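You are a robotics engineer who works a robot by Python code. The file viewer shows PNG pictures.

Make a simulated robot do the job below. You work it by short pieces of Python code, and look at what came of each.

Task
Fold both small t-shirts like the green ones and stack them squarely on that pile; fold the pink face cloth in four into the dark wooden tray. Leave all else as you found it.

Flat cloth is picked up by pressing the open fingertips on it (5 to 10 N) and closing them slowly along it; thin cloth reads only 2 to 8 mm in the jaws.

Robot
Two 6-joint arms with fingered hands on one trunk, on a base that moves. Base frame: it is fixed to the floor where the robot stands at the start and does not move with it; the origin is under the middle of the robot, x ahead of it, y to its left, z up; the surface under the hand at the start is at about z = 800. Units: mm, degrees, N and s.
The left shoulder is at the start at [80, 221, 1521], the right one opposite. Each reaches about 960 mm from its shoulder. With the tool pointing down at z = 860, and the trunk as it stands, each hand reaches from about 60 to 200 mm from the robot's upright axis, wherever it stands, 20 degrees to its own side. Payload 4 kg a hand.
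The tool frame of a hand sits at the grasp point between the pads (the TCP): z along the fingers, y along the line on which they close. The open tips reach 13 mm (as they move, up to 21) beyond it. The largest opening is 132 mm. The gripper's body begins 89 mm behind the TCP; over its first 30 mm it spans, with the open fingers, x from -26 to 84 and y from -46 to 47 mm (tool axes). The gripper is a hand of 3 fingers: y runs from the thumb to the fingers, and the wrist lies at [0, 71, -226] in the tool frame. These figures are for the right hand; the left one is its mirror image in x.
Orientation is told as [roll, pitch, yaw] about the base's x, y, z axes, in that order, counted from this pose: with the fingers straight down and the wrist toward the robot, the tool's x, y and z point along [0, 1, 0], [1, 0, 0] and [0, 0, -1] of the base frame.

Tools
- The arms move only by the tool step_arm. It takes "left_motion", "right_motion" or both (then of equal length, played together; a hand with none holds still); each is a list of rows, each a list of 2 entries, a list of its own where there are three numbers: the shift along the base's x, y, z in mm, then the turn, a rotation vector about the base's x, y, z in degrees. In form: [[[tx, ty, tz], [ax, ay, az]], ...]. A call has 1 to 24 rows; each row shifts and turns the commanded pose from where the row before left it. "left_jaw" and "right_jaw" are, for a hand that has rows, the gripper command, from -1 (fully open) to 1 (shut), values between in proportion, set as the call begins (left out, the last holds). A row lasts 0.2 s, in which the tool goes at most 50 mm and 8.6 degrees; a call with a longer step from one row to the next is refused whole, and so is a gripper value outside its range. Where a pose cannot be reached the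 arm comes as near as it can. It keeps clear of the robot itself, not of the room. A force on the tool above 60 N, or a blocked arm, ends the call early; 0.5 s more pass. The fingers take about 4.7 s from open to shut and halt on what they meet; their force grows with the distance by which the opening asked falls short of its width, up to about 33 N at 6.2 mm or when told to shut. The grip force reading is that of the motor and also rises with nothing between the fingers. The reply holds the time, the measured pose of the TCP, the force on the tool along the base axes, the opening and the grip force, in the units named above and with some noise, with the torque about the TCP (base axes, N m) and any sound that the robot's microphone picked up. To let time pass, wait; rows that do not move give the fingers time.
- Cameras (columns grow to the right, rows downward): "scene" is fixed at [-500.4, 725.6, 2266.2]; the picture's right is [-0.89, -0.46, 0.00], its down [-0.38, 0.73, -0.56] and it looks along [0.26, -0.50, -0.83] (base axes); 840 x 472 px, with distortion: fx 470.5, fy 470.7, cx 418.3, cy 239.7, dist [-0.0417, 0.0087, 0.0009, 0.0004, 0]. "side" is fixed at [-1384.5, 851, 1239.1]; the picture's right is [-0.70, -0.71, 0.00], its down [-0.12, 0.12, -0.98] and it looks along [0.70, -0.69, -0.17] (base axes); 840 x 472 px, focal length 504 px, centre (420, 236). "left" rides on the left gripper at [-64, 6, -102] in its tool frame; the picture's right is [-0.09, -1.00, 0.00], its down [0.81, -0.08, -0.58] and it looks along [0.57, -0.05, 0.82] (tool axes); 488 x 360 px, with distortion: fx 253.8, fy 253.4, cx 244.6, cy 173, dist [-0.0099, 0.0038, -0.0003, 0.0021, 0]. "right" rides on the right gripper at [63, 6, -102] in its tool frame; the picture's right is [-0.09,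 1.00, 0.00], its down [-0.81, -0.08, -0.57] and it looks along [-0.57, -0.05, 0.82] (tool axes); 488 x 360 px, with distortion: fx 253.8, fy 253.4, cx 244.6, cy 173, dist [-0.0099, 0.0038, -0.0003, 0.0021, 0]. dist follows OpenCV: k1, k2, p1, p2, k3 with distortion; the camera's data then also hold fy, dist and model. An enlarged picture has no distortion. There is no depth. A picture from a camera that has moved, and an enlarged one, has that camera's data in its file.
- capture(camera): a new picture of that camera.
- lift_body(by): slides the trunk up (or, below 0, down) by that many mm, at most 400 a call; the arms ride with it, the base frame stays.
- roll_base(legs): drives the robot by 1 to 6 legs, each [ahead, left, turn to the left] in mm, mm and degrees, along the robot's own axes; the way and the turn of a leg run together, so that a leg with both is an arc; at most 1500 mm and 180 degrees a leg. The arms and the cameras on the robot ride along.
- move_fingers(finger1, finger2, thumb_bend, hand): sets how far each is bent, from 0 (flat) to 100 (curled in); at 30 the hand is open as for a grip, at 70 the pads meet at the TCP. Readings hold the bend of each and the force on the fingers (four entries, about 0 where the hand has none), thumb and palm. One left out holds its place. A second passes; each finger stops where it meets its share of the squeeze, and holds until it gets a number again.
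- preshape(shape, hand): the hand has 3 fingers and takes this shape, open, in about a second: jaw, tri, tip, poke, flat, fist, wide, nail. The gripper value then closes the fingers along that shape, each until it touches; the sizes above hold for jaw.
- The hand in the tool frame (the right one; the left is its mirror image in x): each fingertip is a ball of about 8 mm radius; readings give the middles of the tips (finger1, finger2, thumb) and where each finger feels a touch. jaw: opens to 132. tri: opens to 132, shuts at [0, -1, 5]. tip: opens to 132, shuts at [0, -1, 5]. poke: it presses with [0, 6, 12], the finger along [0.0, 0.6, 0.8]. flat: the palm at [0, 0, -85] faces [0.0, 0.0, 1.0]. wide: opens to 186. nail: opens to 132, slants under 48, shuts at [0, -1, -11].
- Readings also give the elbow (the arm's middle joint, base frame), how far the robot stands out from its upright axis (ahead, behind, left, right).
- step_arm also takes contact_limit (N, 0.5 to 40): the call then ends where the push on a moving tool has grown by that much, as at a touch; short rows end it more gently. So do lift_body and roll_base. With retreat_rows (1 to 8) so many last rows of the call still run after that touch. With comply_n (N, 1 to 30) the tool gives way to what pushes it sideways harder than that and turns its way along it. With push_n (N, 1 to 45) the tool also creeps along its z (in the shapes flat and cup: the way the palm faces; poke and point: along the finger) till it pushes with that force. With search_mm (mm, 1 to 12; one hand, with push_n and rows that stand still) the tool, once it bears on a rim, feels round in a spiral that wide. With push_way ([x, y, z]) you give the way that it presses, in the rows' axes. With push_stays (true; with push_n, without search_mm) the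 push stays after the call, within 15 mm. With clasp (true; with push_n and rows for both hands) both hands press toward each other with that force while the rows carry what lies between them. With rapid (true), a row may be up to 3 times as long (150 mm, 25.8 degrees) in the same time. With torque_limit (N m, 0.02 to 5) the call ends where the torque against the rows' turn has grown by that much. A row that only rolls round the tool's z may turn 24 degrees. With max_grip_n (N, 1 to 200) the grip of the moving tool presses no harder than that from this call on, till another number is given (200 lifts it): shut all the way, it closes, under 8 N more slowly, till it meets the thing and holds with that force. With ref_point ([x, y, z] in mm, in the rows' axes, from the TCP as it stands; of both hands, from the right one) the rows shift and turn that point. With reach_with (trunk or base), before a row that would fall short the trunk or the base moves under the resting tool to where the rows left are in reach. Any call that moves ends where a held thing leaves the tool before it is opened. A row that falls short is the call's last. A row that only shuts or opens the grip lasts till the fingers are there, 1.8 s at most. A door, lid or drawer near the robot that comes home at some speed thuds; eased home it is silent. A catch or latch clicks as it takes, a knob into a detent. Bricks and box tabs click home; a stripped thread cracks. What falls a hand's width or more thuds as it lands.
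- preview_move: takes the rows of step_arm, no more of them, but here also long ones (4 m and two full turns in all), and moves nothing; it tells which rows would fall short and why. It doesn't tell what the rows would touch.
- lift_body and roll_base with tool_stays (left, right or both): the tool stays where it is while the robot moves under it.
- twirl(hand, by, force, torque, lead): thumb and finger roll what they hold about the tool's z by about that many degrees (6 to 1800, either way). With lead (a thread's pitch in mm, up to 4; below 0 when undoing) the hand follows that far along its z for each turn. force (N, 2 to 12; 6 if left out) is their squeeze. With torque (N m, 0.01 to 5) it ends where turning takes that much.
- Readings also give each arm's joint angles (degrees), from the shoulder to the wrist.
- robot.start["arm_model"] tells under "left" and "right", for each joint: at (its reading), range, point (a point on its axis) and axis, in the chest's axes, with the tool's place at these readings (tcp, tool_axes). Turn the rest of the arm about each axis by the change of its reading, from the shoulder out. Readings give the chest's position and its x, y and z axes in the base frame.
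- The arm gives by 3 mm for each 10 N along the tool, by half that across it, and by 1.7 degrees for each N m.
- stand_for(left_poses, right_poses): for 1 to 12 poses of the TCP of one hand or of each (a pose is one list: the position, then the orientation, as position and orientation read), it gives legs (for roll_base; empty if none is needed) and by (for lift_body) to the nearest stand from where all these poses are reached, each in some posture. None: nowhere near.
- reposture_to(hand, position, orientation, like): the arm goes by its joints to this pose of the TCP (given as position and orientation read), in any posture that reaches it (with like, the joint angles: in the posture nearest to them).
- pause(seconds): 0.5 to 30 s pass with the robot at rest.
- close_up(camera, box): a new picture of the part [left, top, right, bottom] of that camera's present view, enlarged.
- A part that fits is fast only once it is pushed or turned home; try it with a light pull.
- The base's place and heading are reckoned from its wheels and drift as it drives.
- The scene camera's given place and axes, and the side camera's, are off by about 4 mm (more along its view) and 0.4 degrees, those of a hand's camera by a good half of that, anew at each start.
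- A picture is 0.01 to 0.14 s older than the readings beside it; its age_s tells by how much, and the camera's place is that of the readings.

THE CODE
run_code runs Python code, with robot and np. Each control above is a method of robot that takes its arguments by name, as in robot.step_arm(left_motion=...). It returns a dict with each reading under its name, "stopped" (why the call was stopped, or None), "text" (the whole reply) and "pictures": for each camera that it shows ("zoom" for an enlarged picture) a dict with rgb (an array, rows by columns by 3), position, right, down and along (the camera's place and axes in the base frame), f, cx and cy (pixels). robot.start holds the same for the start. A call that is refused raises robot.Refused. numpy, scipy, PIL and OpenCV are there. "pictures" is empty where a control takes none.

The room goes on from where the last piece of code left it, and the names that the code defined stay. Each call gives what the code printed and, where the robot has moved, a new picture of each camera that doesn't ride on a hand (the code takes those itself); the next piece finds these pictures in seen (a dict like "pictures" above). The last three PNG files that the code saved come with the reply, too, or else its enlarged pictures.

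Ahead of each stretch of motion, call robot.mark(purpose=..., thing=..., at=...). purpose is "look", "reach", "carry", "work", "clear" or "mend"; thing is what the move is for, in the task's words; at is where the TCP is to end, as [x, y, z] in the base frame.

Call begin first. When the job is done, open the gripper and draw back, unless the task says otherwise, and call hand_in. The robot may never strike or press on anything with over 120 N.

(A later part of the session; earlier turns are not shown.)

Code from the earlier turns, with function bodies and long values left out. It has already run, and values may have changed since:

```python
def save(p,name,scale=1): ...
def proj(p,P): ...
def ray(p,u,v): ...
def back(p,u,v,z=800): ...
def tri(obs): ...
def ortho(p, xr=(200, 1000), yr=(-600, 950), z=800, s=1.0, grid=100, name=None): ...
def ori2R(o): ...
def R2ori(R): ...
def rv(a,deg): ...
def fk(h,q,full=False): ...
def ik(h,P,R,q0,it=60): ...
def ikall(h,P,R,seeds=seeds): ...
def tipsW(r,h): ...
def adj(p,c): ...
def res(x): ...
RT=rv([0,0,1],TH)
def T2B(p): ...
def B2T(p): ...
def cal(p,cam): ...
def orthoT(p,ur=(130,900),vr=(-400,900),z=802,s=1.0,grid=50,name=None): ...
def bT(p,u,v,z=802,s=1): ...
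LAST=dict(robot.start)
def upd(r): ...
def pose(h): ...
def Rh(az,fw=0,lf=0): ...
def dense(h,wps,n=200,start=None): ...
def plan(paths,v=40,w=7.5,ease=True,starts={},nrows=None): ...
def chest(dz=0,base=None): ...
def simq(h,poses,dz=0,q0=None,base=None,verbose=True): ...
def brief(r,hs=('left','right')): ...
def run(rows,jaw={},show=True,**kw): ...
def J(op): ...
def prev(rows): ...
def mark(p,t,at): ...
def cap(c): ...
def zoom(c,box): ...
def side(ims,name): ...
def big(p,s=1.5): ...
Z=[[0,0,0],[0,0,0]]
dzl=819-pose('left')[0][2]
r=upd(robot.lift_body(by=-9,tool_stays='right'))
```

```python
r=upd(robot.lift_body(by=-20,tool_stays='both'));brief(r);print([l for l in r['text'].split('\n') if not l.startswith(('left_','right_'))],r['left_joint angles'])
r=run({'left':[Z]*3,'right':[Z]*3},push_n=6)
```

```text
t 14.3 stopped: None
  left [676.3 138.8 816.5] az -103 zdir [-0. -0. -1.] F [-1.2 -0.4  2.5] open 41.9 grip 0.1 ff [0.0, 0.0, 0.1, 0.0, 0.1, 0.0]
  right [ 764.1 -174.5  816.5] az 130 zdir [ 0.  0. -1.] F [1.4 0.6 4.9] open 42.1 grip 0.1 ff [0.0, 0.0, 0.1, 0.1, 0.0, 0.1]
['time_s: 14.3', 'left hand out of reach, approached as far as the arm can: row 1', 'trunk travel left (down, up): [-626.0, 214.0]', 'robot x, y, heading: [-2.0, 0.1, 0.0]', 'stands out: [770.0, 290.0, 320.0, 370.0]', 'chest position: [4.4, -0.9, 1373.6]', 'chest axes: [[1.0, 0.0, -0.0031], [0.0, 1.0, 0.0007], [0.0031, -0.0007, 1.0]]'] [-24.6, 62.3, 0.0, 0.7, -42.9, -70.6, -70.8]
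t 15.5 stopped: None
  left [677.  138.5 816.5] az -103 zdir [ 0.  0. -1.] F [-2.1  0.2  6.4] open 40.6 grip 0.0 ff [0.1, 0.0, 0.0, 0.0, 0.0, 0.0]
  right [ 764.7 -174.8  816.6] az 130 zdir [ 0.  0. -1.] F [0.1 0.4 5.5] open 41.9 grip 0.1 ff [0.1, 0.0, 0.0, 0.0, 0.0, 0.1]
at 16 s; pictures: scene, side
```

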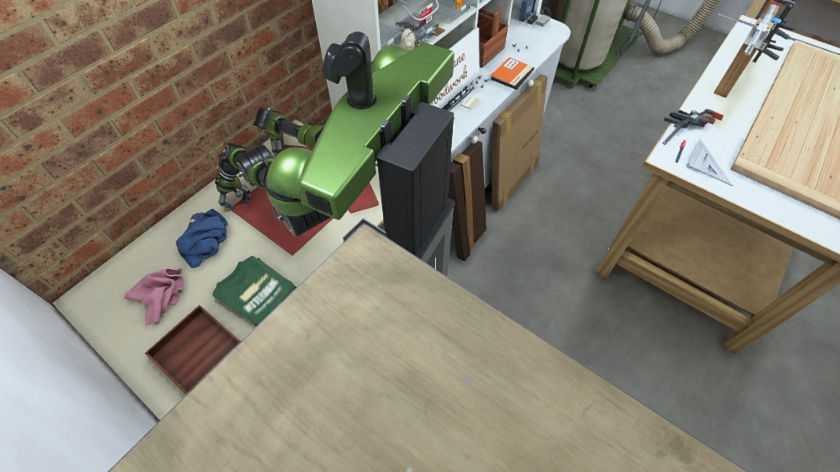

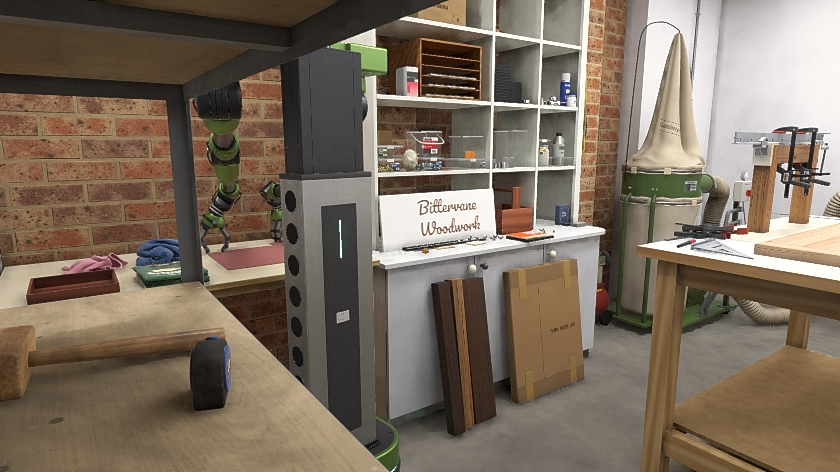

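```python
def slide(h,dist,n,tail=2):
    d=RT@(pose(h)[1][:,1]*[1,1,0])*dist/n
    return [[d.round(2).tolist(),[0,0,0]]]*n+[Z]*tail
r=run({'left':[Z]*9,'right':slide('right',14,7)},jaw={'left':1,'right':1},push_n=6)
print(r['left_joint angles'],r['left_fingertips'],r['right_fingertips'])
L2=cap('left');R2=cap('right')
side([big(L2),big(R2)],'h.png')
save(zoom('side',[170,200,290,280]),'s.png',1.3)
```

```text
t 18.0 stopped: None
  left [676.6 138.6 816.3] az -103 zdir [ 0. -0. -1.] F [-1.2 -1.6  3.9] open 0.0 grip 33.5 ff [0.0, 0.1, 0.0, 0.0, 0.0, 0.0]
  right [ 755.5 -163.1  816.8] az 130 zdir [ 0.  0. -1.] F [-0.7  0.8  7.4] open 0.0 grip 33.3 ff [0.1, 0.0, 0.0, 0.0, 0.0, 0.1]
[-24.6, 61.8, 0.0, 1.9, -42.7, -70.9, -71.1] [[-12.2, 7.2, 4.9], [12.4, 6.7, 4.9], [-0.1, -5.4, 3.2]] [[12.1, 6.9, 5.5], [-12.0, 6.0, 6.1], [-0.1, -5.8, 5.1]]
at 18 s; pictures: scene, side, h.png, s.png
```

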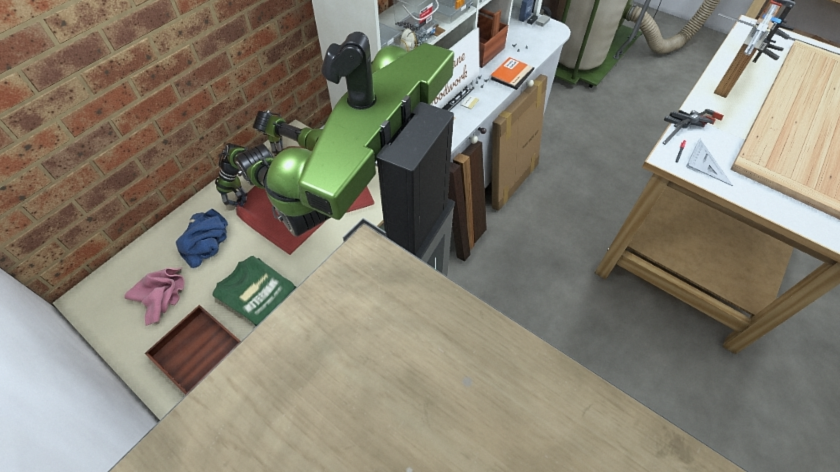

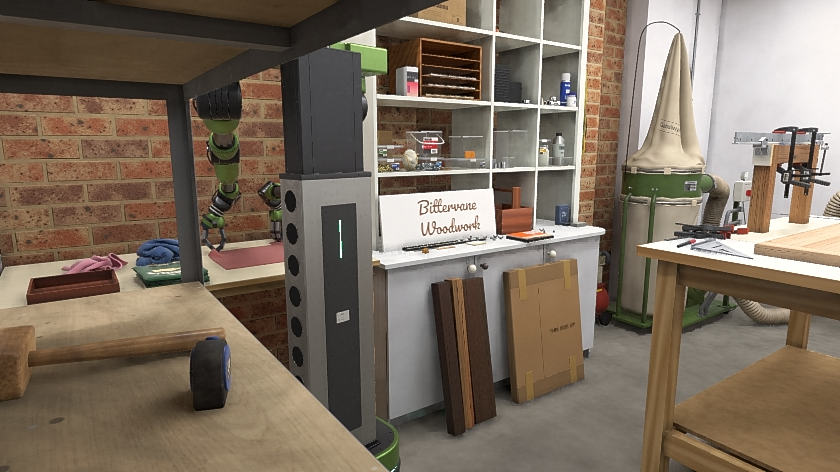

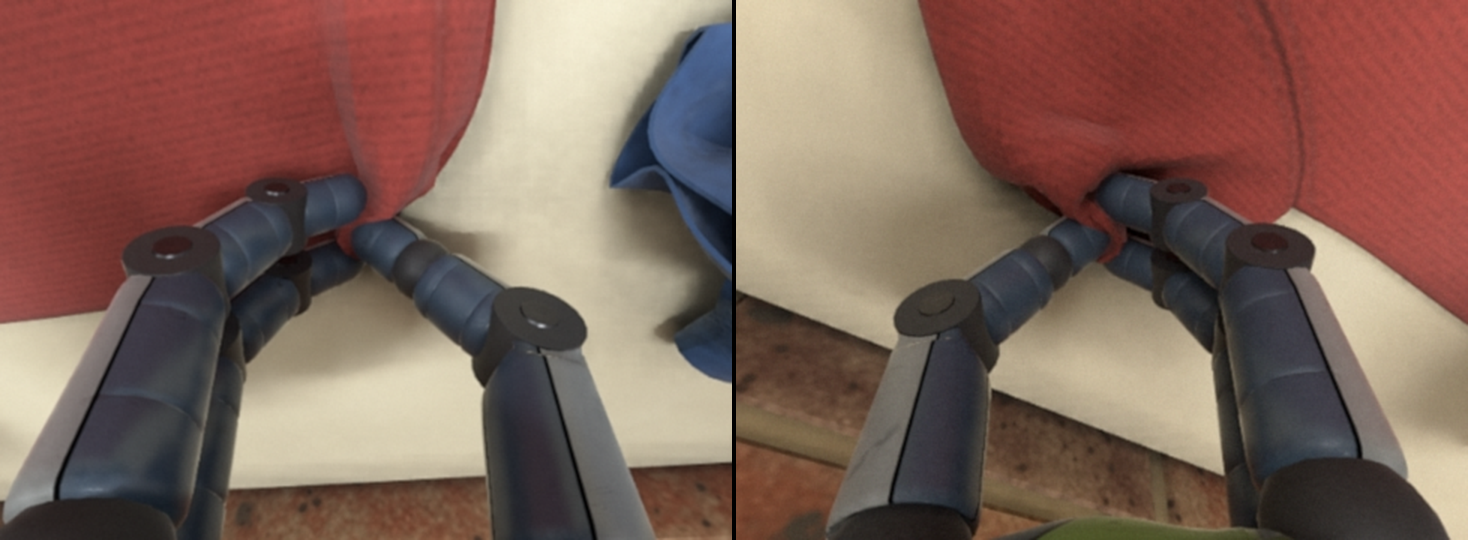

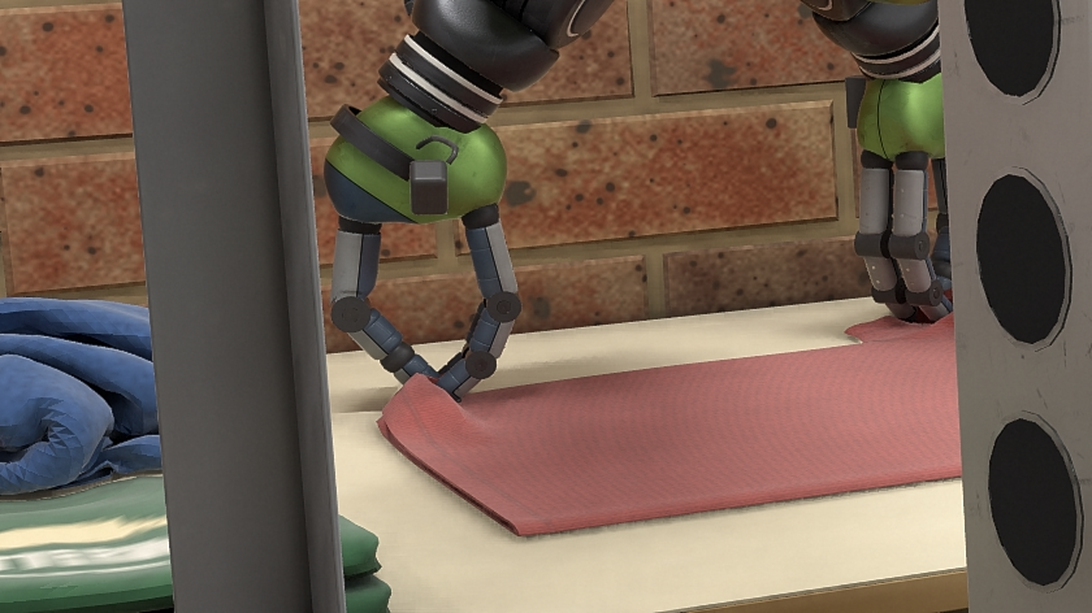

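```python
za=zoom('scene',[210,130,400,270])
orthoT(za,(200,850),(-380,260),s=1.5,name='o.png')
side([orthoT(L2,(560,780),(30,250),s=3),orthoT(R2,(640,860),(-290,-70),s=3)],'ho.png')
```

```text
at 18 s; pictures: o.png, ho.png
```

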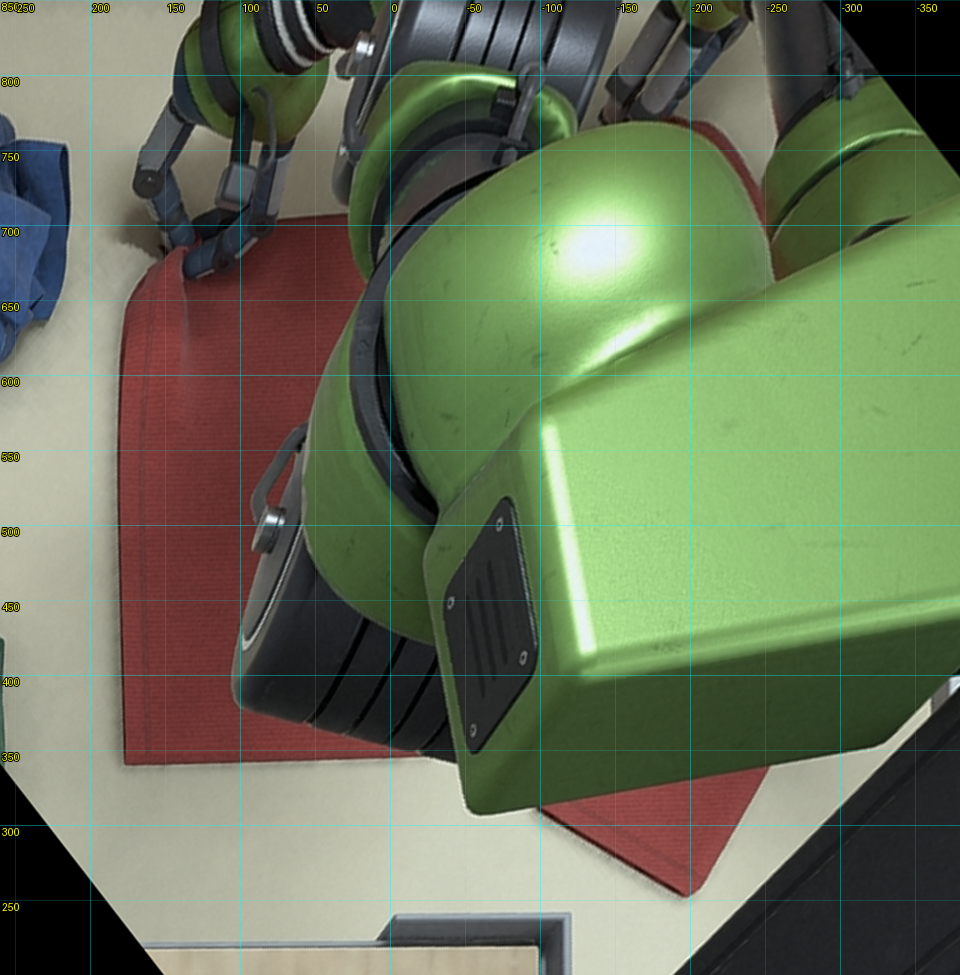

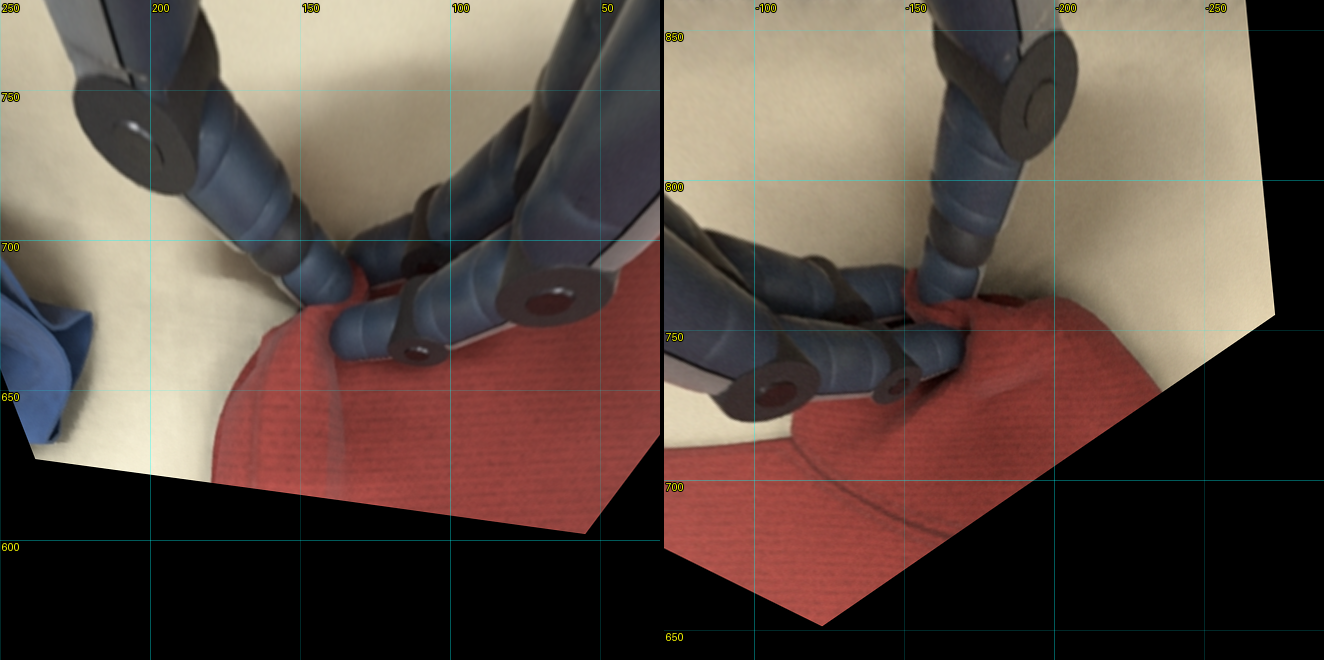

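```python
def arc(h,P1,hgt,R1fun,n=6):
    P0,R0_=pose(h);out=[];P1=np.array(P1,float)
    for i in range(1,n+1):
        t=i/n;s=(1-np.cos(np.pi*t))/2
        P=P0+(P1-P0)*s;P[2]=P0[2]+(P1[2]-P0[2])*t+hgt*np.sin(np.pi*t)
        out.append((P,R1fun(t)))
    return out
paths={'left':arc('left',[550,143,834],52,lambda t:Rh(-103,45*min(1,t*1.2))),'right':arc('right',[485,-168,834],112,lambda t:Rh(130,45*min(1,t*1.2)))}
rows,poses=plan(paths,v=22)
print(len(rows['left']))
for h in rows:simq(h,poses[h],q0=None if h=='right' else [-24.6,52,0,25,-42,-78,-80])
prev(rows)
```

```text
19
left err 0.3 margins [ 72.  65.  25. 103.  28.  89.] maxstep 14 q [-35.  -1.   0.  95. -61. -73. -53.] | wrist u<=653 v 70..74 elbow u>=66 v 151..217 z>=998
right err 0.3 margins [90. 39. 23. 89. 39. 55.] maxstep 10 q [-17. -27.   0. 113. -75. -58. -60.] | wrist u<=702 v -114..-109 elbow u>=-8 v -268..-164 z>=996
left hand would fall short: row 1, 2, 3, 4, 5, 6, 7, 8, 9, 10, 11, 12, 13, 14, 15, 16 (row 1: joint 3 at its end (1 is at the shoulder); short by 5.0 mm and 1.0 degrees; another posture of the arm reaches the last pose; with reach_with the robot looks for a place from which the rows are in reach)
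left fingertips at the last pose, as now bent (base frame): [[559.0, 43.0, 820.0], [575.0, 35.0, 837.0], [569.0, 50.0, 832.0]]
right fingertips at the last pose, as now bent (base frame): [[442.0, -253.0, 818.0], [458.0, -240.0, 830.0], [452.0, -256.0, 830.0]]
at 18 s; pictures: scene, side
```

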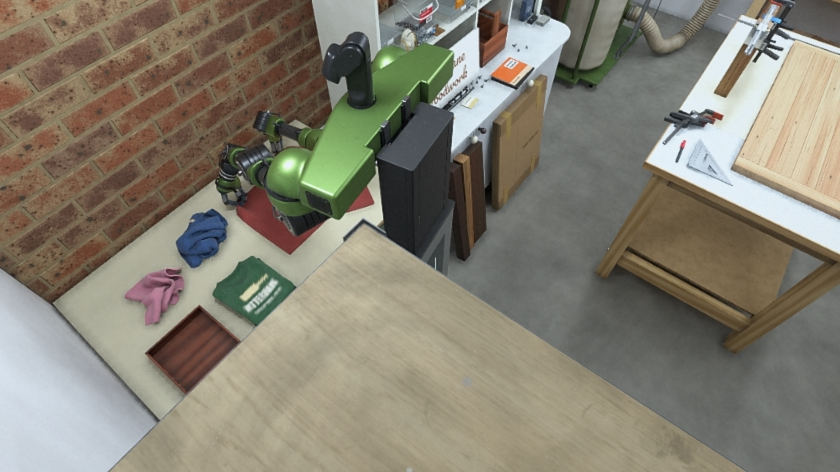

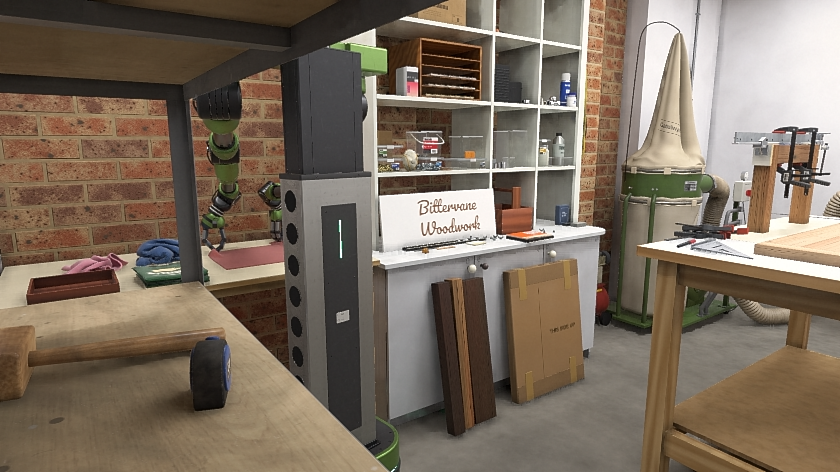

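```python
Pn=np.array([668,139,850.]);Rn=Rh(-103,8)
c,C=chest(15)
qn,e,m=ik('left',C.T@(T2B(Pn)-c),C.T@RT@Rn,[-24.6,45,0,35,-42,-78,-80]);print(qn.round(1),e)
q0=np.array(LAST['left_joint angles'])
for t in np.linspace(0,1,8):
    p,R=fk('left',q0+(qn-q0)*t);print((B2T(C@p+c)).round(1),(RT.T@C@R)[:,2].round(2))
```

```text
[-25.4  38.3   0.   50.1 -42.2 -84.6 -82.1] 0.48548786993639065
[673.5 137.6 834.4] [ 0.01 -0.   -1.  ]
[679.7 136.6 833.1] [ 0.03  0.   -1.  ]
[683.5 136.  833. ] [ 0.05  0.   -1.  ]
[685.  135.8 834.1] [ 0.07  0.   -1.  ]
[684.1 136.  836.4] [ 0.08  0.   -1.  ]
[680.9 136.6 839.9] [ 0.1   0.   -0.99]
[675.4 137.6 844.5] [ 0.12  0.   -0.99]
[667.6 139.  850.2] [ 0.14 -0.   -0.99]
at 18 s; pictures: none, as the robot has not moved
```

```python
mark('work','red t-shirt',[550,143,834])
r=upd(robot.lift_body(by=15));brief(r)
Pn=pose('left')[0]+[-3,0,6];Rn=Rh(-103,2)
c,C=chest()
qn,e,m=ik('left',C.T@(T2B(Pn)-c),C.T@RT@Rn,[-24.6,45,0,35,-42,-78,-80]);print(qn.round(1),e)
r=upd(robot.reposture_to(hand='left',position=T2B(Pn).tolist(),orientation=R2ori(RT@Rn).tolist(),like=qn.tolist()));brief(r);print(r['left_joint angles'])
paths={'left':arc('left',[550,143,834],38,lambda t:Rh(-103,45*min(1,t*1.2))),'right':arc('right',[485,-168,834],102,lambda t:Rh(130,45*min(1,t*1.2)))}
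rows,poses=plan(paths,v=22)
prev(rows)
L2=cap('left');R2=cap('right')
side([big(L2),big(R2)],'h.png')
```

```text
t 19.2 stopped: None
  left [677.  138.2 829.5] az -103 zdir [-0. -0. -1.] F [-0.7 -0.8  0.3] open 0.0 grip 32.9 ff [0.1, 0.0, 0.0, 0.0, 0.0, 0.0]
  right [ 754.8 -163.6  828. ] az 130 zdir [-0.  0. -1.] F [ 0.2  0.7 -0.1] open 0.0 grip 33.4 ff [0.1, 0.1, 0.1, 0.0, 0.1, 0.1]
[-24.8  47.6   0.   31.2 -41.  -81.2 -80.1] 0.042196100751689995
t 20.7 stopped: None
  left [674.7 137.7 835.3] az -103 zdir [ 0.03  0.   -1.  ] F [-0.8 -1.1  1. ] open 0.0 grip 32.7 ff [0.0, 0.1, 0.1, 0.0, 0.0, 0.1]
  right [ 754.5 -164.   828.1] az 130 zdir [-0.  0. -1.] F [-0.   0.7 -0.2] open 0.0 grip 33.0 ff [0.0, 0.0, 0.0, 0.0, 0.0, 0.0]
[-25.0, 46.7, 0.0, 33.5, -41.0, -82.4, -80.7]
every row is in reach
left fingertips at the last pose, as now bent (base frame): [[560.0, 43.0, 821.0], [575.0, 36.0, 838.0], [569.0, 49.0, 833.0]]
right fingertips at the last pose, as now bent (base frame): [[443.0, -252.0, 822.0], [459.0, -240.0, 834.0], [453.0, -255.0, 834.0]]
at 21 s; pictures: scene, side, h.png
```

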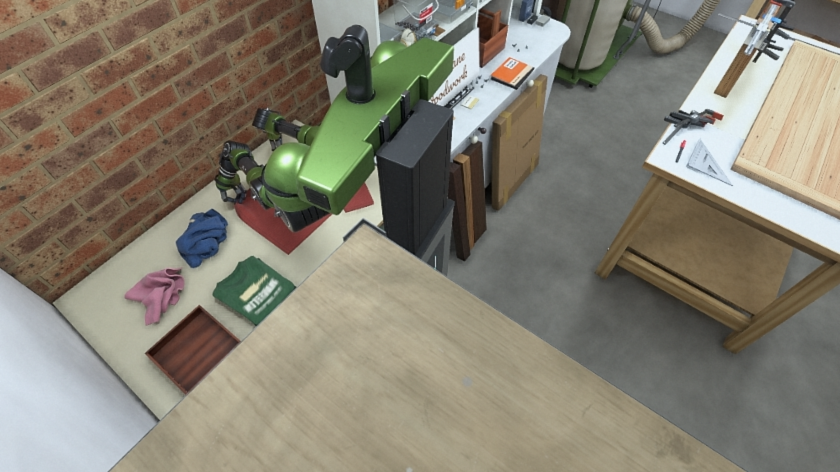

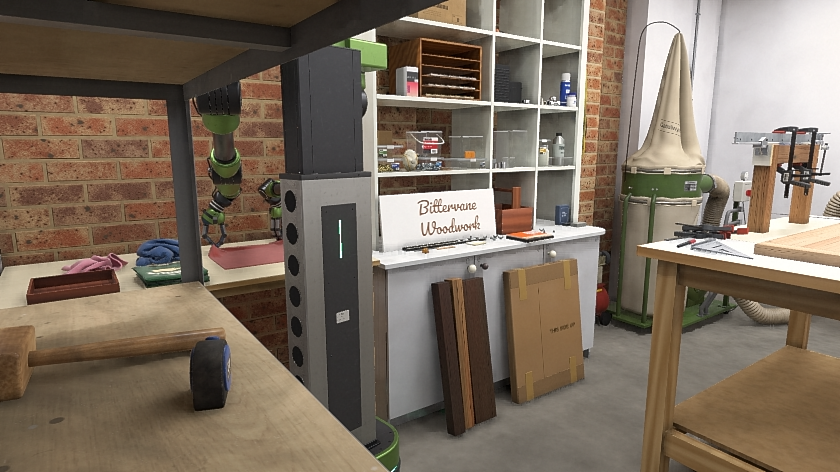

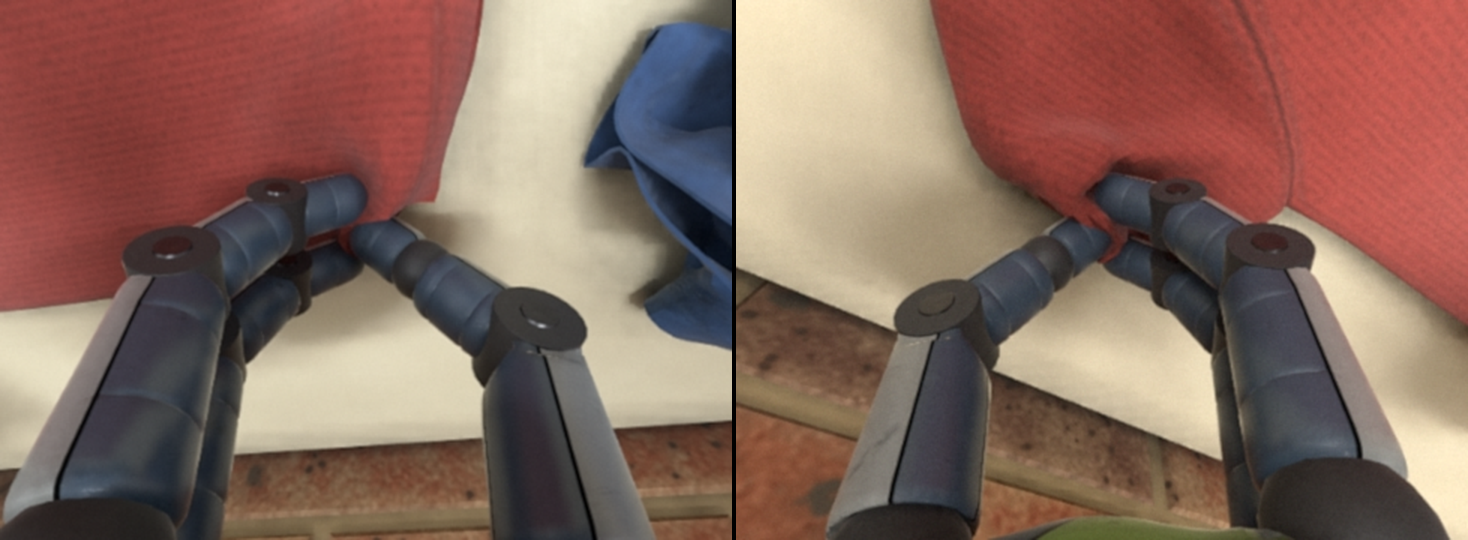

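```python
N=len(rows['left']);k=N//2
r=run({h:v[:k] for h,v in rows.items()})
sA=zoom('side',[170,200,290,280]);LA=cap('left');RA=cap('right')
r=run({h:v[k:] for h,v in rows.items()})
sB=zoom('side',[170,200,290,280]);LB=cap('left');RB=cap('right')
side([sA,sB],'s.png');side([LA,RA,LB,RB],'h.png')
orthoT(zoom('scene',[210,130,400,270]),(200,850),(-380,260),s=1.2,name='o.png')
```

```text
t 23.4 stopped: None
  left [612.5 140.7 872.8] az -102 zdir [ 0.45 -0.   -0.89] F [-2.1 -1.2  0. ] open 0.0 grip 33.1 ff [0.0, 0.0, 0.0, 0.0, 0.1, 0.0]
  right [ 622.  -165.6  933.4] az 127 zdir [ 0.45 -0.   -0.89] F [-0.3  0.8  0.2] open 0.0 grip 32.3 ff [0.1, 0.0, 0.0, 0.1, 0.0, 0.0]
t 26.8 stopped: None
  left [549.  143.7 833.7] az -100 zdir [ 0.71 -0.   -0.71] F [-2.5 -2.  -0.3] open 0.0 grip 32.3 ff [0.0, 0.0, 0.0, 0.1, 0.0, 0.0]
  right [ 485.9 -168.3  834.3] az 121 zdir [ 0.71 -0.   -0.71] F [0.3 1.1 0.7] open 0.0 grip 32.5 ff [0.0, 0.0, 0.0, 0.1, 0.0, 0.1]
at 27 s; pictures: scene, side, s.png, h.png, o.png
```

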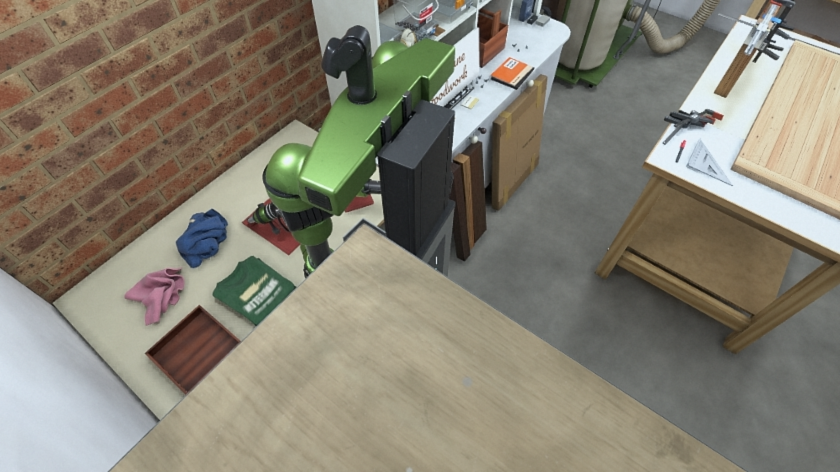

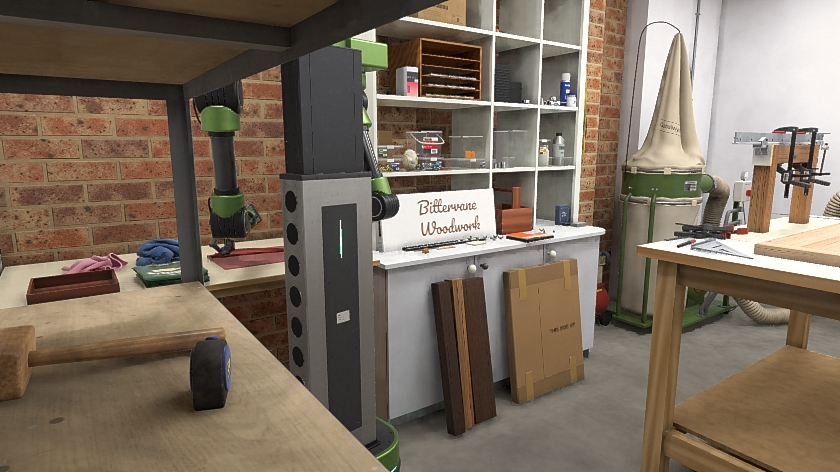

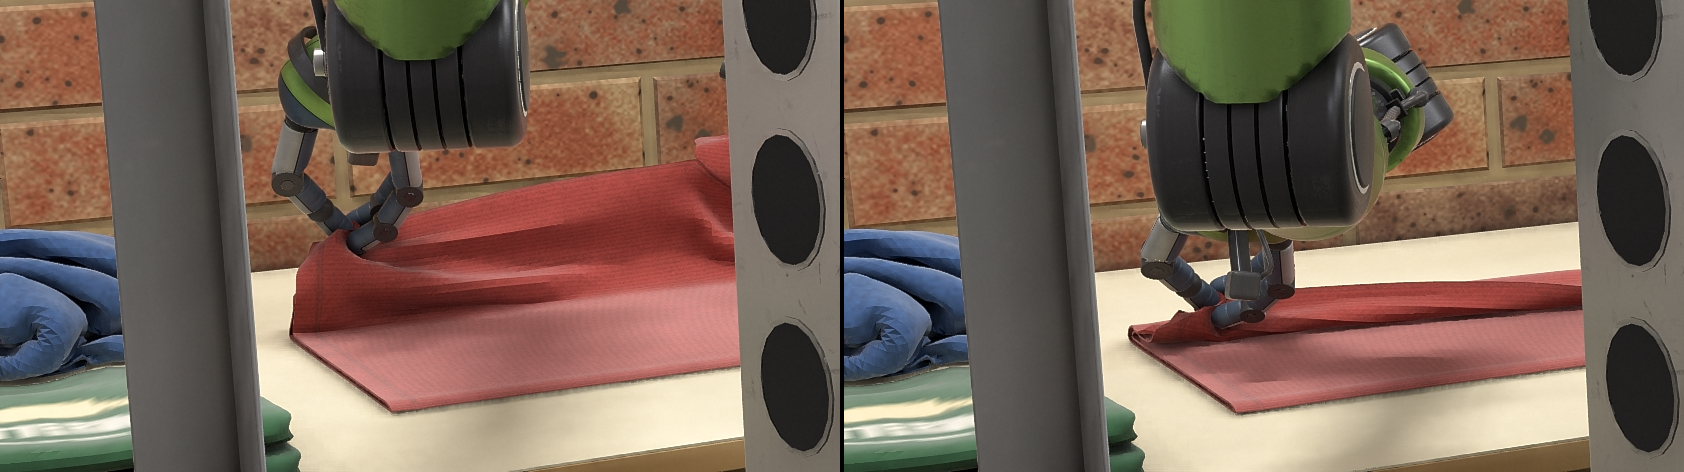

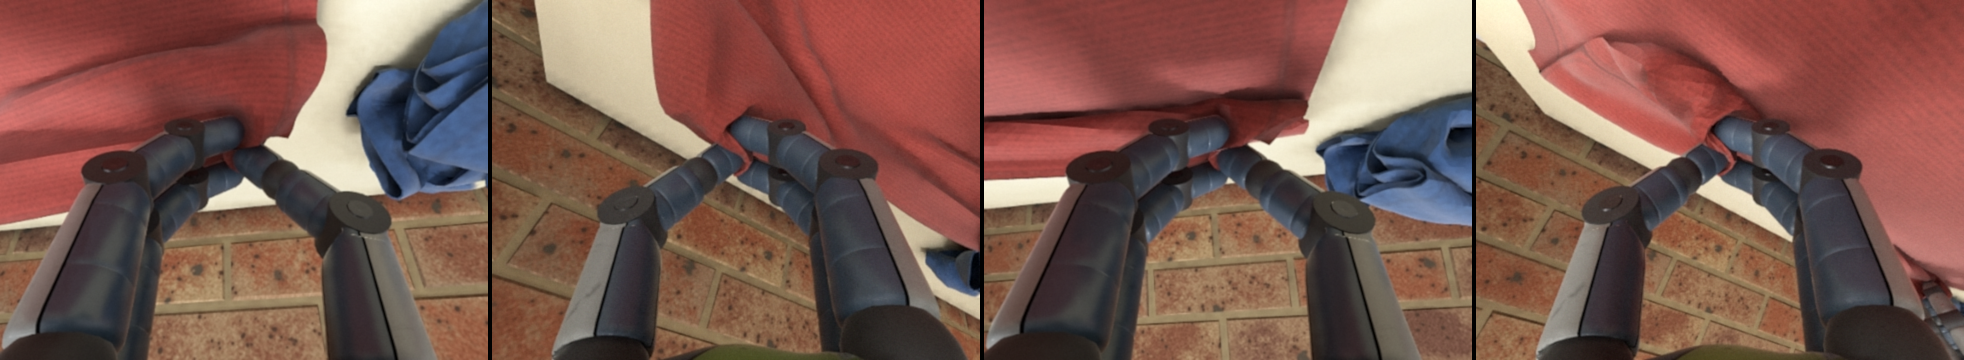

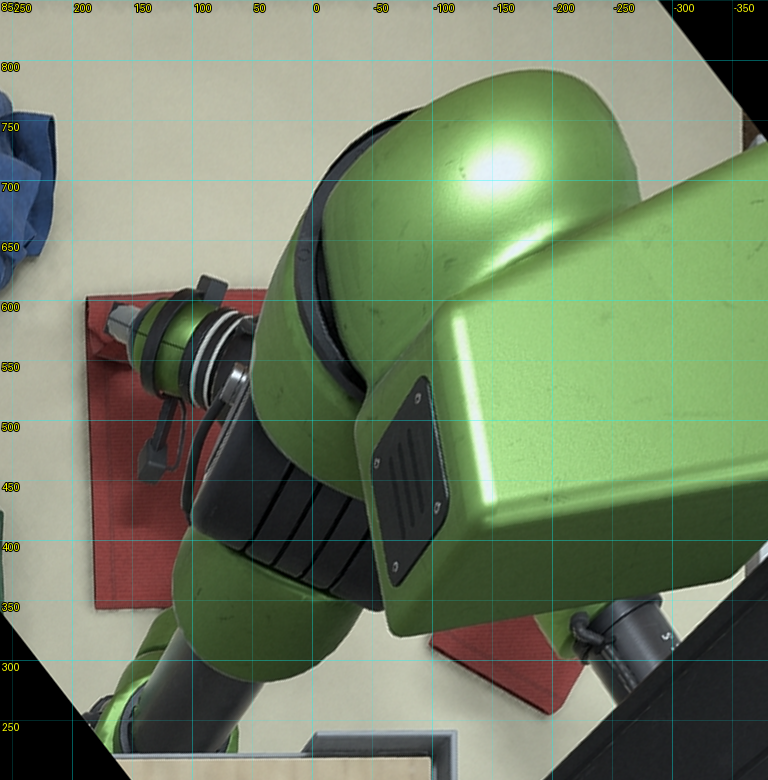

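```python
side([big(LB),big(RB)],'h.png')
orthoT(RB,(420,720),(-380,-80),s=2.5,z=808,name='o.png')
save(zoom('side',[195,235,290,280]),'s.png',1.5)
```

```text
at 27 s; pictures: h.png, o.png, s.png
```

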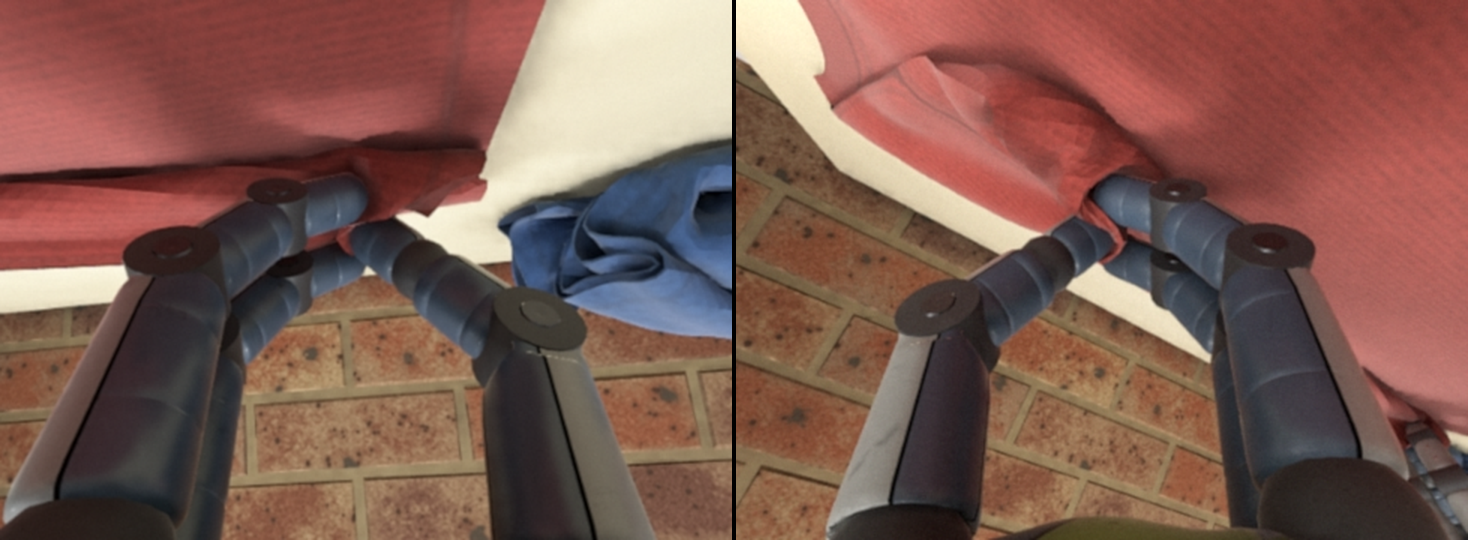

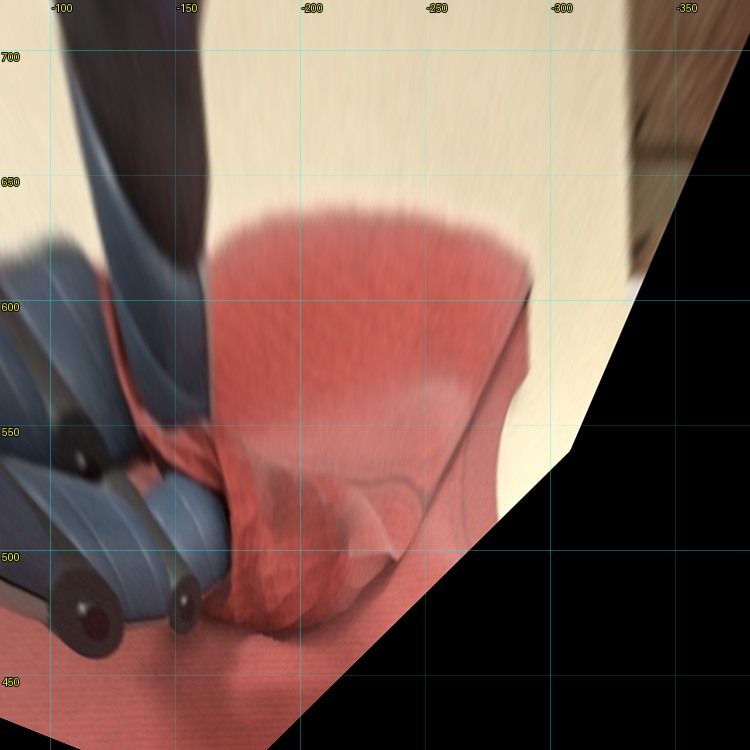

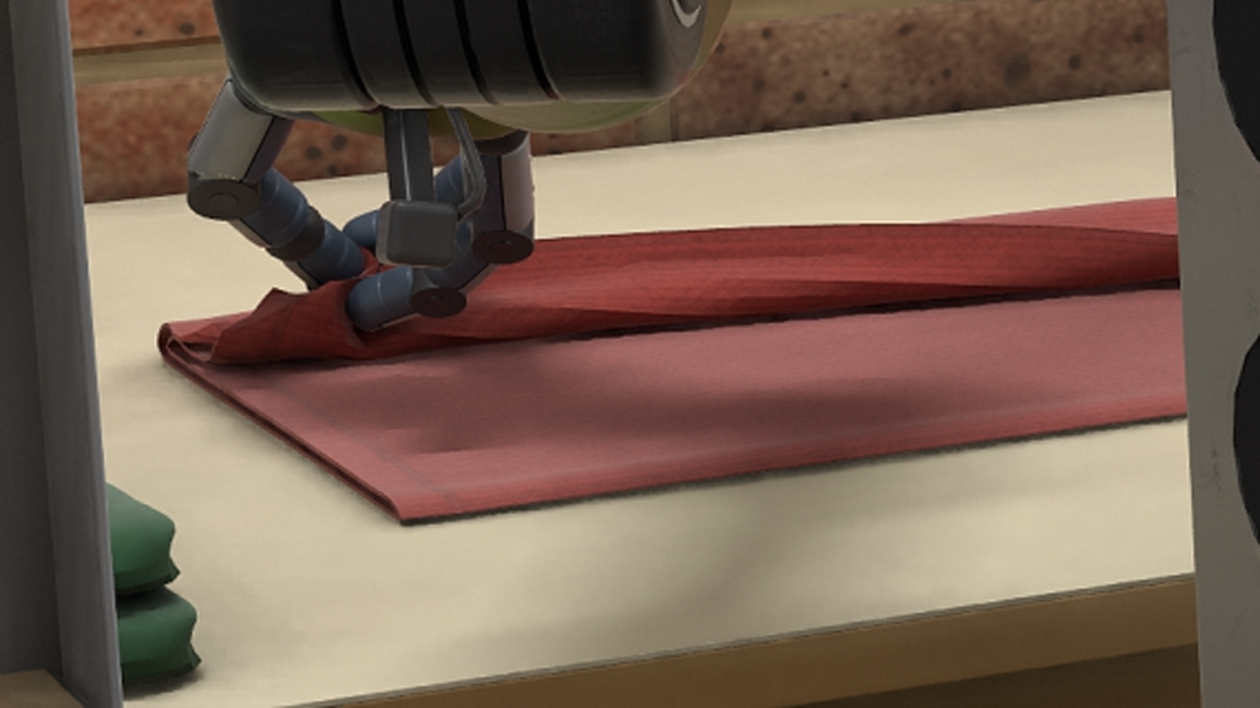

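```python
mark('mend','red t-shirt',[585,143,862])
paths={'left':[([590,143,872],Rh(-103,42)),([630,143,876],Rh(-103,35)),([662,143,858],Rh(-103,25))],
       'right':[([550,-168,935],Rh(130,42)),([640,-168,962],Rh(130,35)),([715,-168,935],Rh(130,25))]}
rows,poses=plan(paths,v=35)
for h in rows:simq(h,poses[h])
r=run(rows)
sA=zoom('side',[170,200,290,280]);LA=cap('left');RA=cap('right');cA=zoom('scene',[210,130,400,270])
save(sA,'s.png',1.3);side([big(LA),big(RA)],'h.png')
orthoT(cA,(200,850),(-380,260),s=1.2,name='o.png')
```

```text
left err 0.4 margins [ 73.  66.  53. 103.  37.  98.] maxstep 6 q [-27.  25.   0.  69. -48. -78. -74.] | wrist u<=552 v 74..75 elbow u>=70 v 173..215 z>=1013
right err 0.0 margins [91. 40. 25. 90. 47. 61.] maxstep 9 q [  -1.   16.    0.   94.  -42.  -68. -111.] | wrist u<=578 v -113..-113 elbow u>=-4 v -263..-178 z>=1011
t 29.4 stopped: None
  left [662.  142.8 859.1] az -102 zdir [ 0.43  0.   -0.9 ] F [-1.7 -1.7  0.4] open 0.0 grip 33.3 ff [0.0, 0.0, 0.0, 0.0, 0.0, 0.0]
  right [ 714.3 -168.9  935. ] az 127 zdir [ 0.43 -0.   -0.91] F [-0.6  1.2 -0.9] open 0.0 grip 33.0 ff [0.1, 0.0, 0.0, 0.0, 0.1, 0.0]
at 30 s; pictures: scene, side, s.png, h.png, o.png
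```

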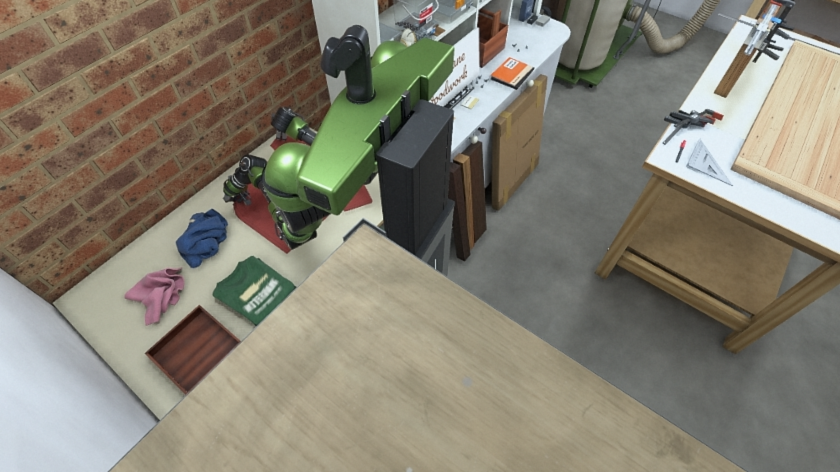

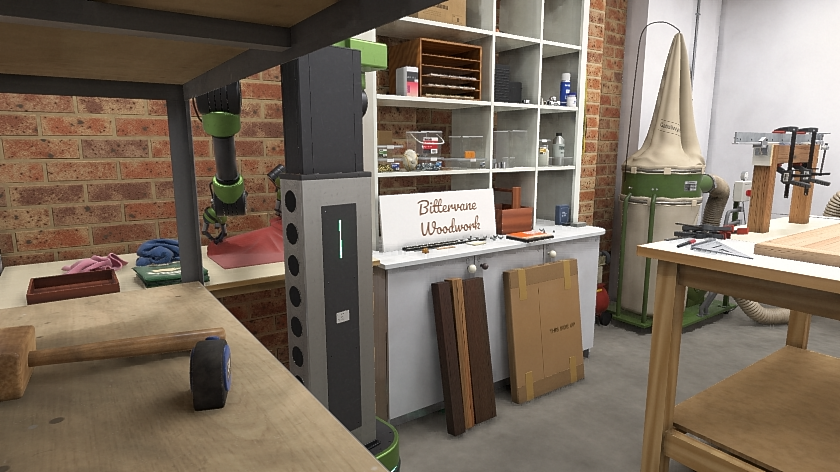

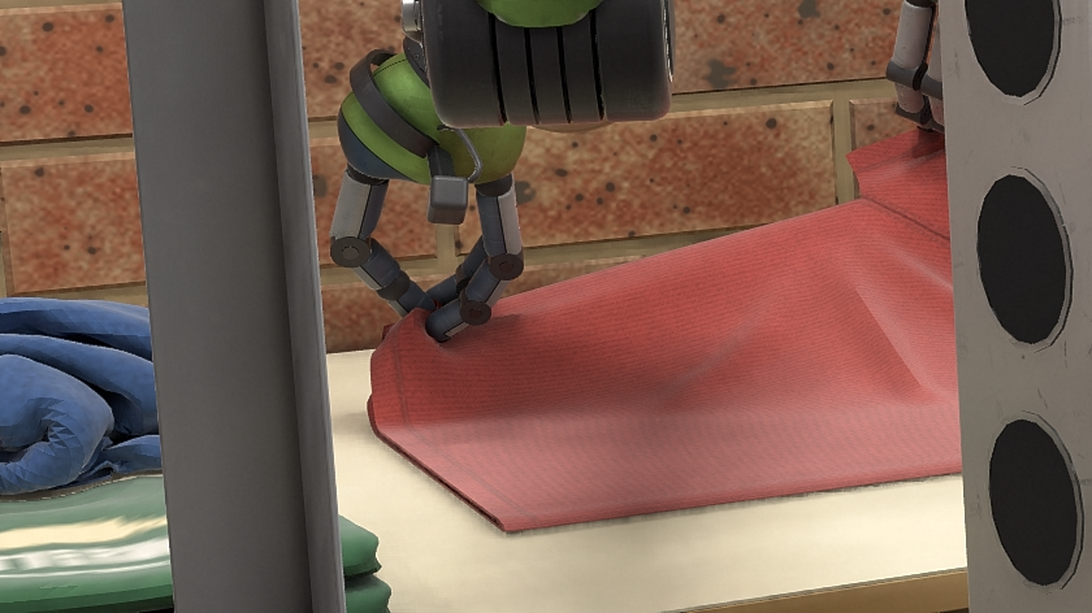

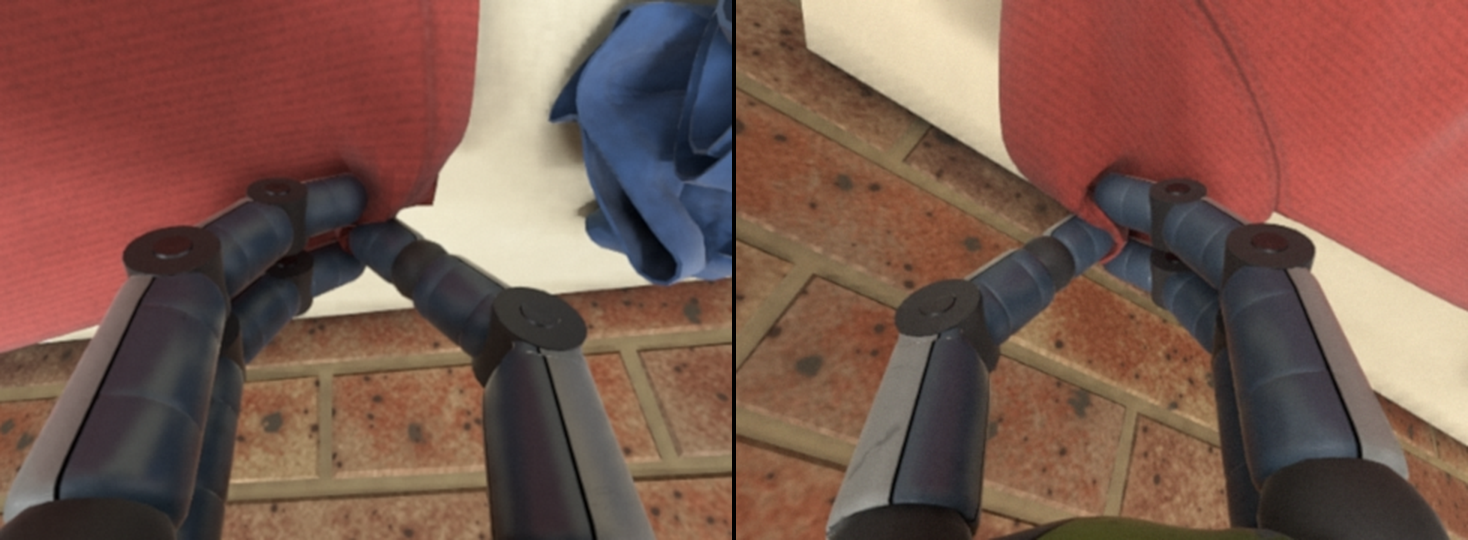

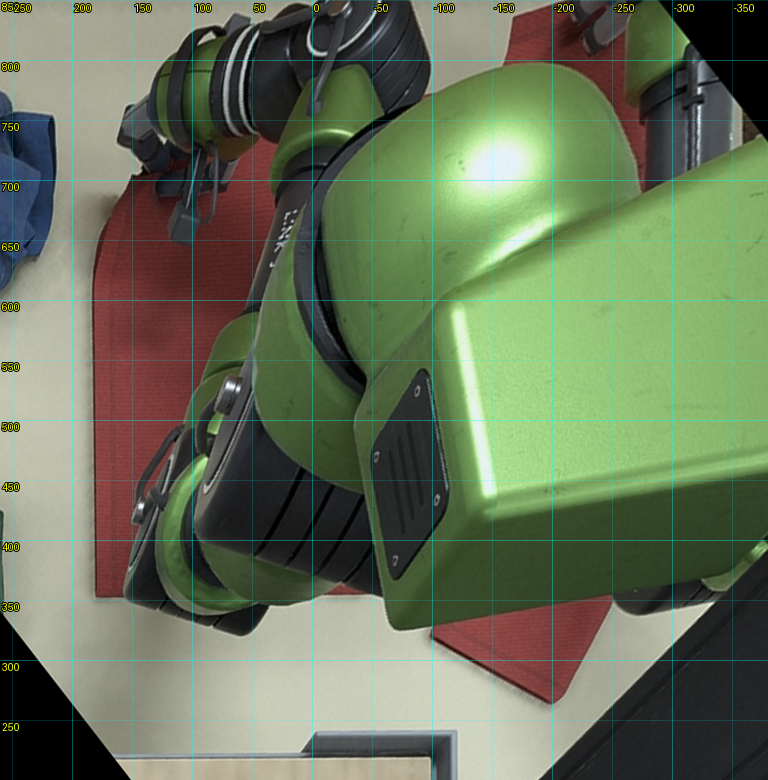

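```python
mark('work','red t-shirt',[598,143,843])
paths={'left':[([642,143,853],Rh(-103,35)),([620,143,850],Rh(-103,45)),([607,143,846],Rh(-103,52)),([598,143,843],Rh(-103,55))],
       'right':[([668,-168,928],Rh(130,35)),([605,-168,918],Rh(130,45)),([555,-168,888],Rh(130,52)),([524,-168,852],Rh(130,55))]}
rows,poses=plan(paths,v=25)
e=[simq(h,poses[h])[1] for h in rows];assert max(e)<2
r=run(rows)
sA=zoom('side',[195,225,290,280]);LA=cap('left');RA=cap('right');cA=zoom('scene',[210,130,400,270])
save(sA,'s.png',1.3);side([big(LA),big(RA)],'h.png')
side([orthoT(cA,(200,850),(-380,260),s=1.2,z=805),orthoT(RA,(420,720),(-380,-80),s=2.5,z=805)],'o.png')
```

```text
left err 0.4 margins [ 74.  69.  63.  93.  38. 100.] maxstep 5 q [-33.   3.   0.  84. -71. -65. -38.] | wrist u<=536 v 73..74 elbow u>=91 v 176..207 z>=1016
right err 0.0 margins [92. 42. 34. 75. 49. 63.] maxstep 10 q [-15. -24.   0. 106. -89. -54. -45.] | wrist u<=557 v -114..-113 elbow u>=10 v -253..-181 z>=1011
t 32.5 stopped: None
  left [598.6 143.3 842. ] az -98 zdir [ 0.82  0.   -0.58] F [-2.7 -1.8 -0.5] open 0.0 grip 33.0 ff [0.0, 0.0, 0.0, 0.1, 0.0, 0.0]
  right [ 524.9 -167.6  852.1] az 116 zdir [ 0.81 -0.   -0.58] F [0.2 1.  0.4] open 0.0 grip 33.4 ff [0.1, 0.1, 0.1, 0.0, 0.0, 0.1]
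at 33 s; pictures: scene, side, s.png, h.png, o.png
```

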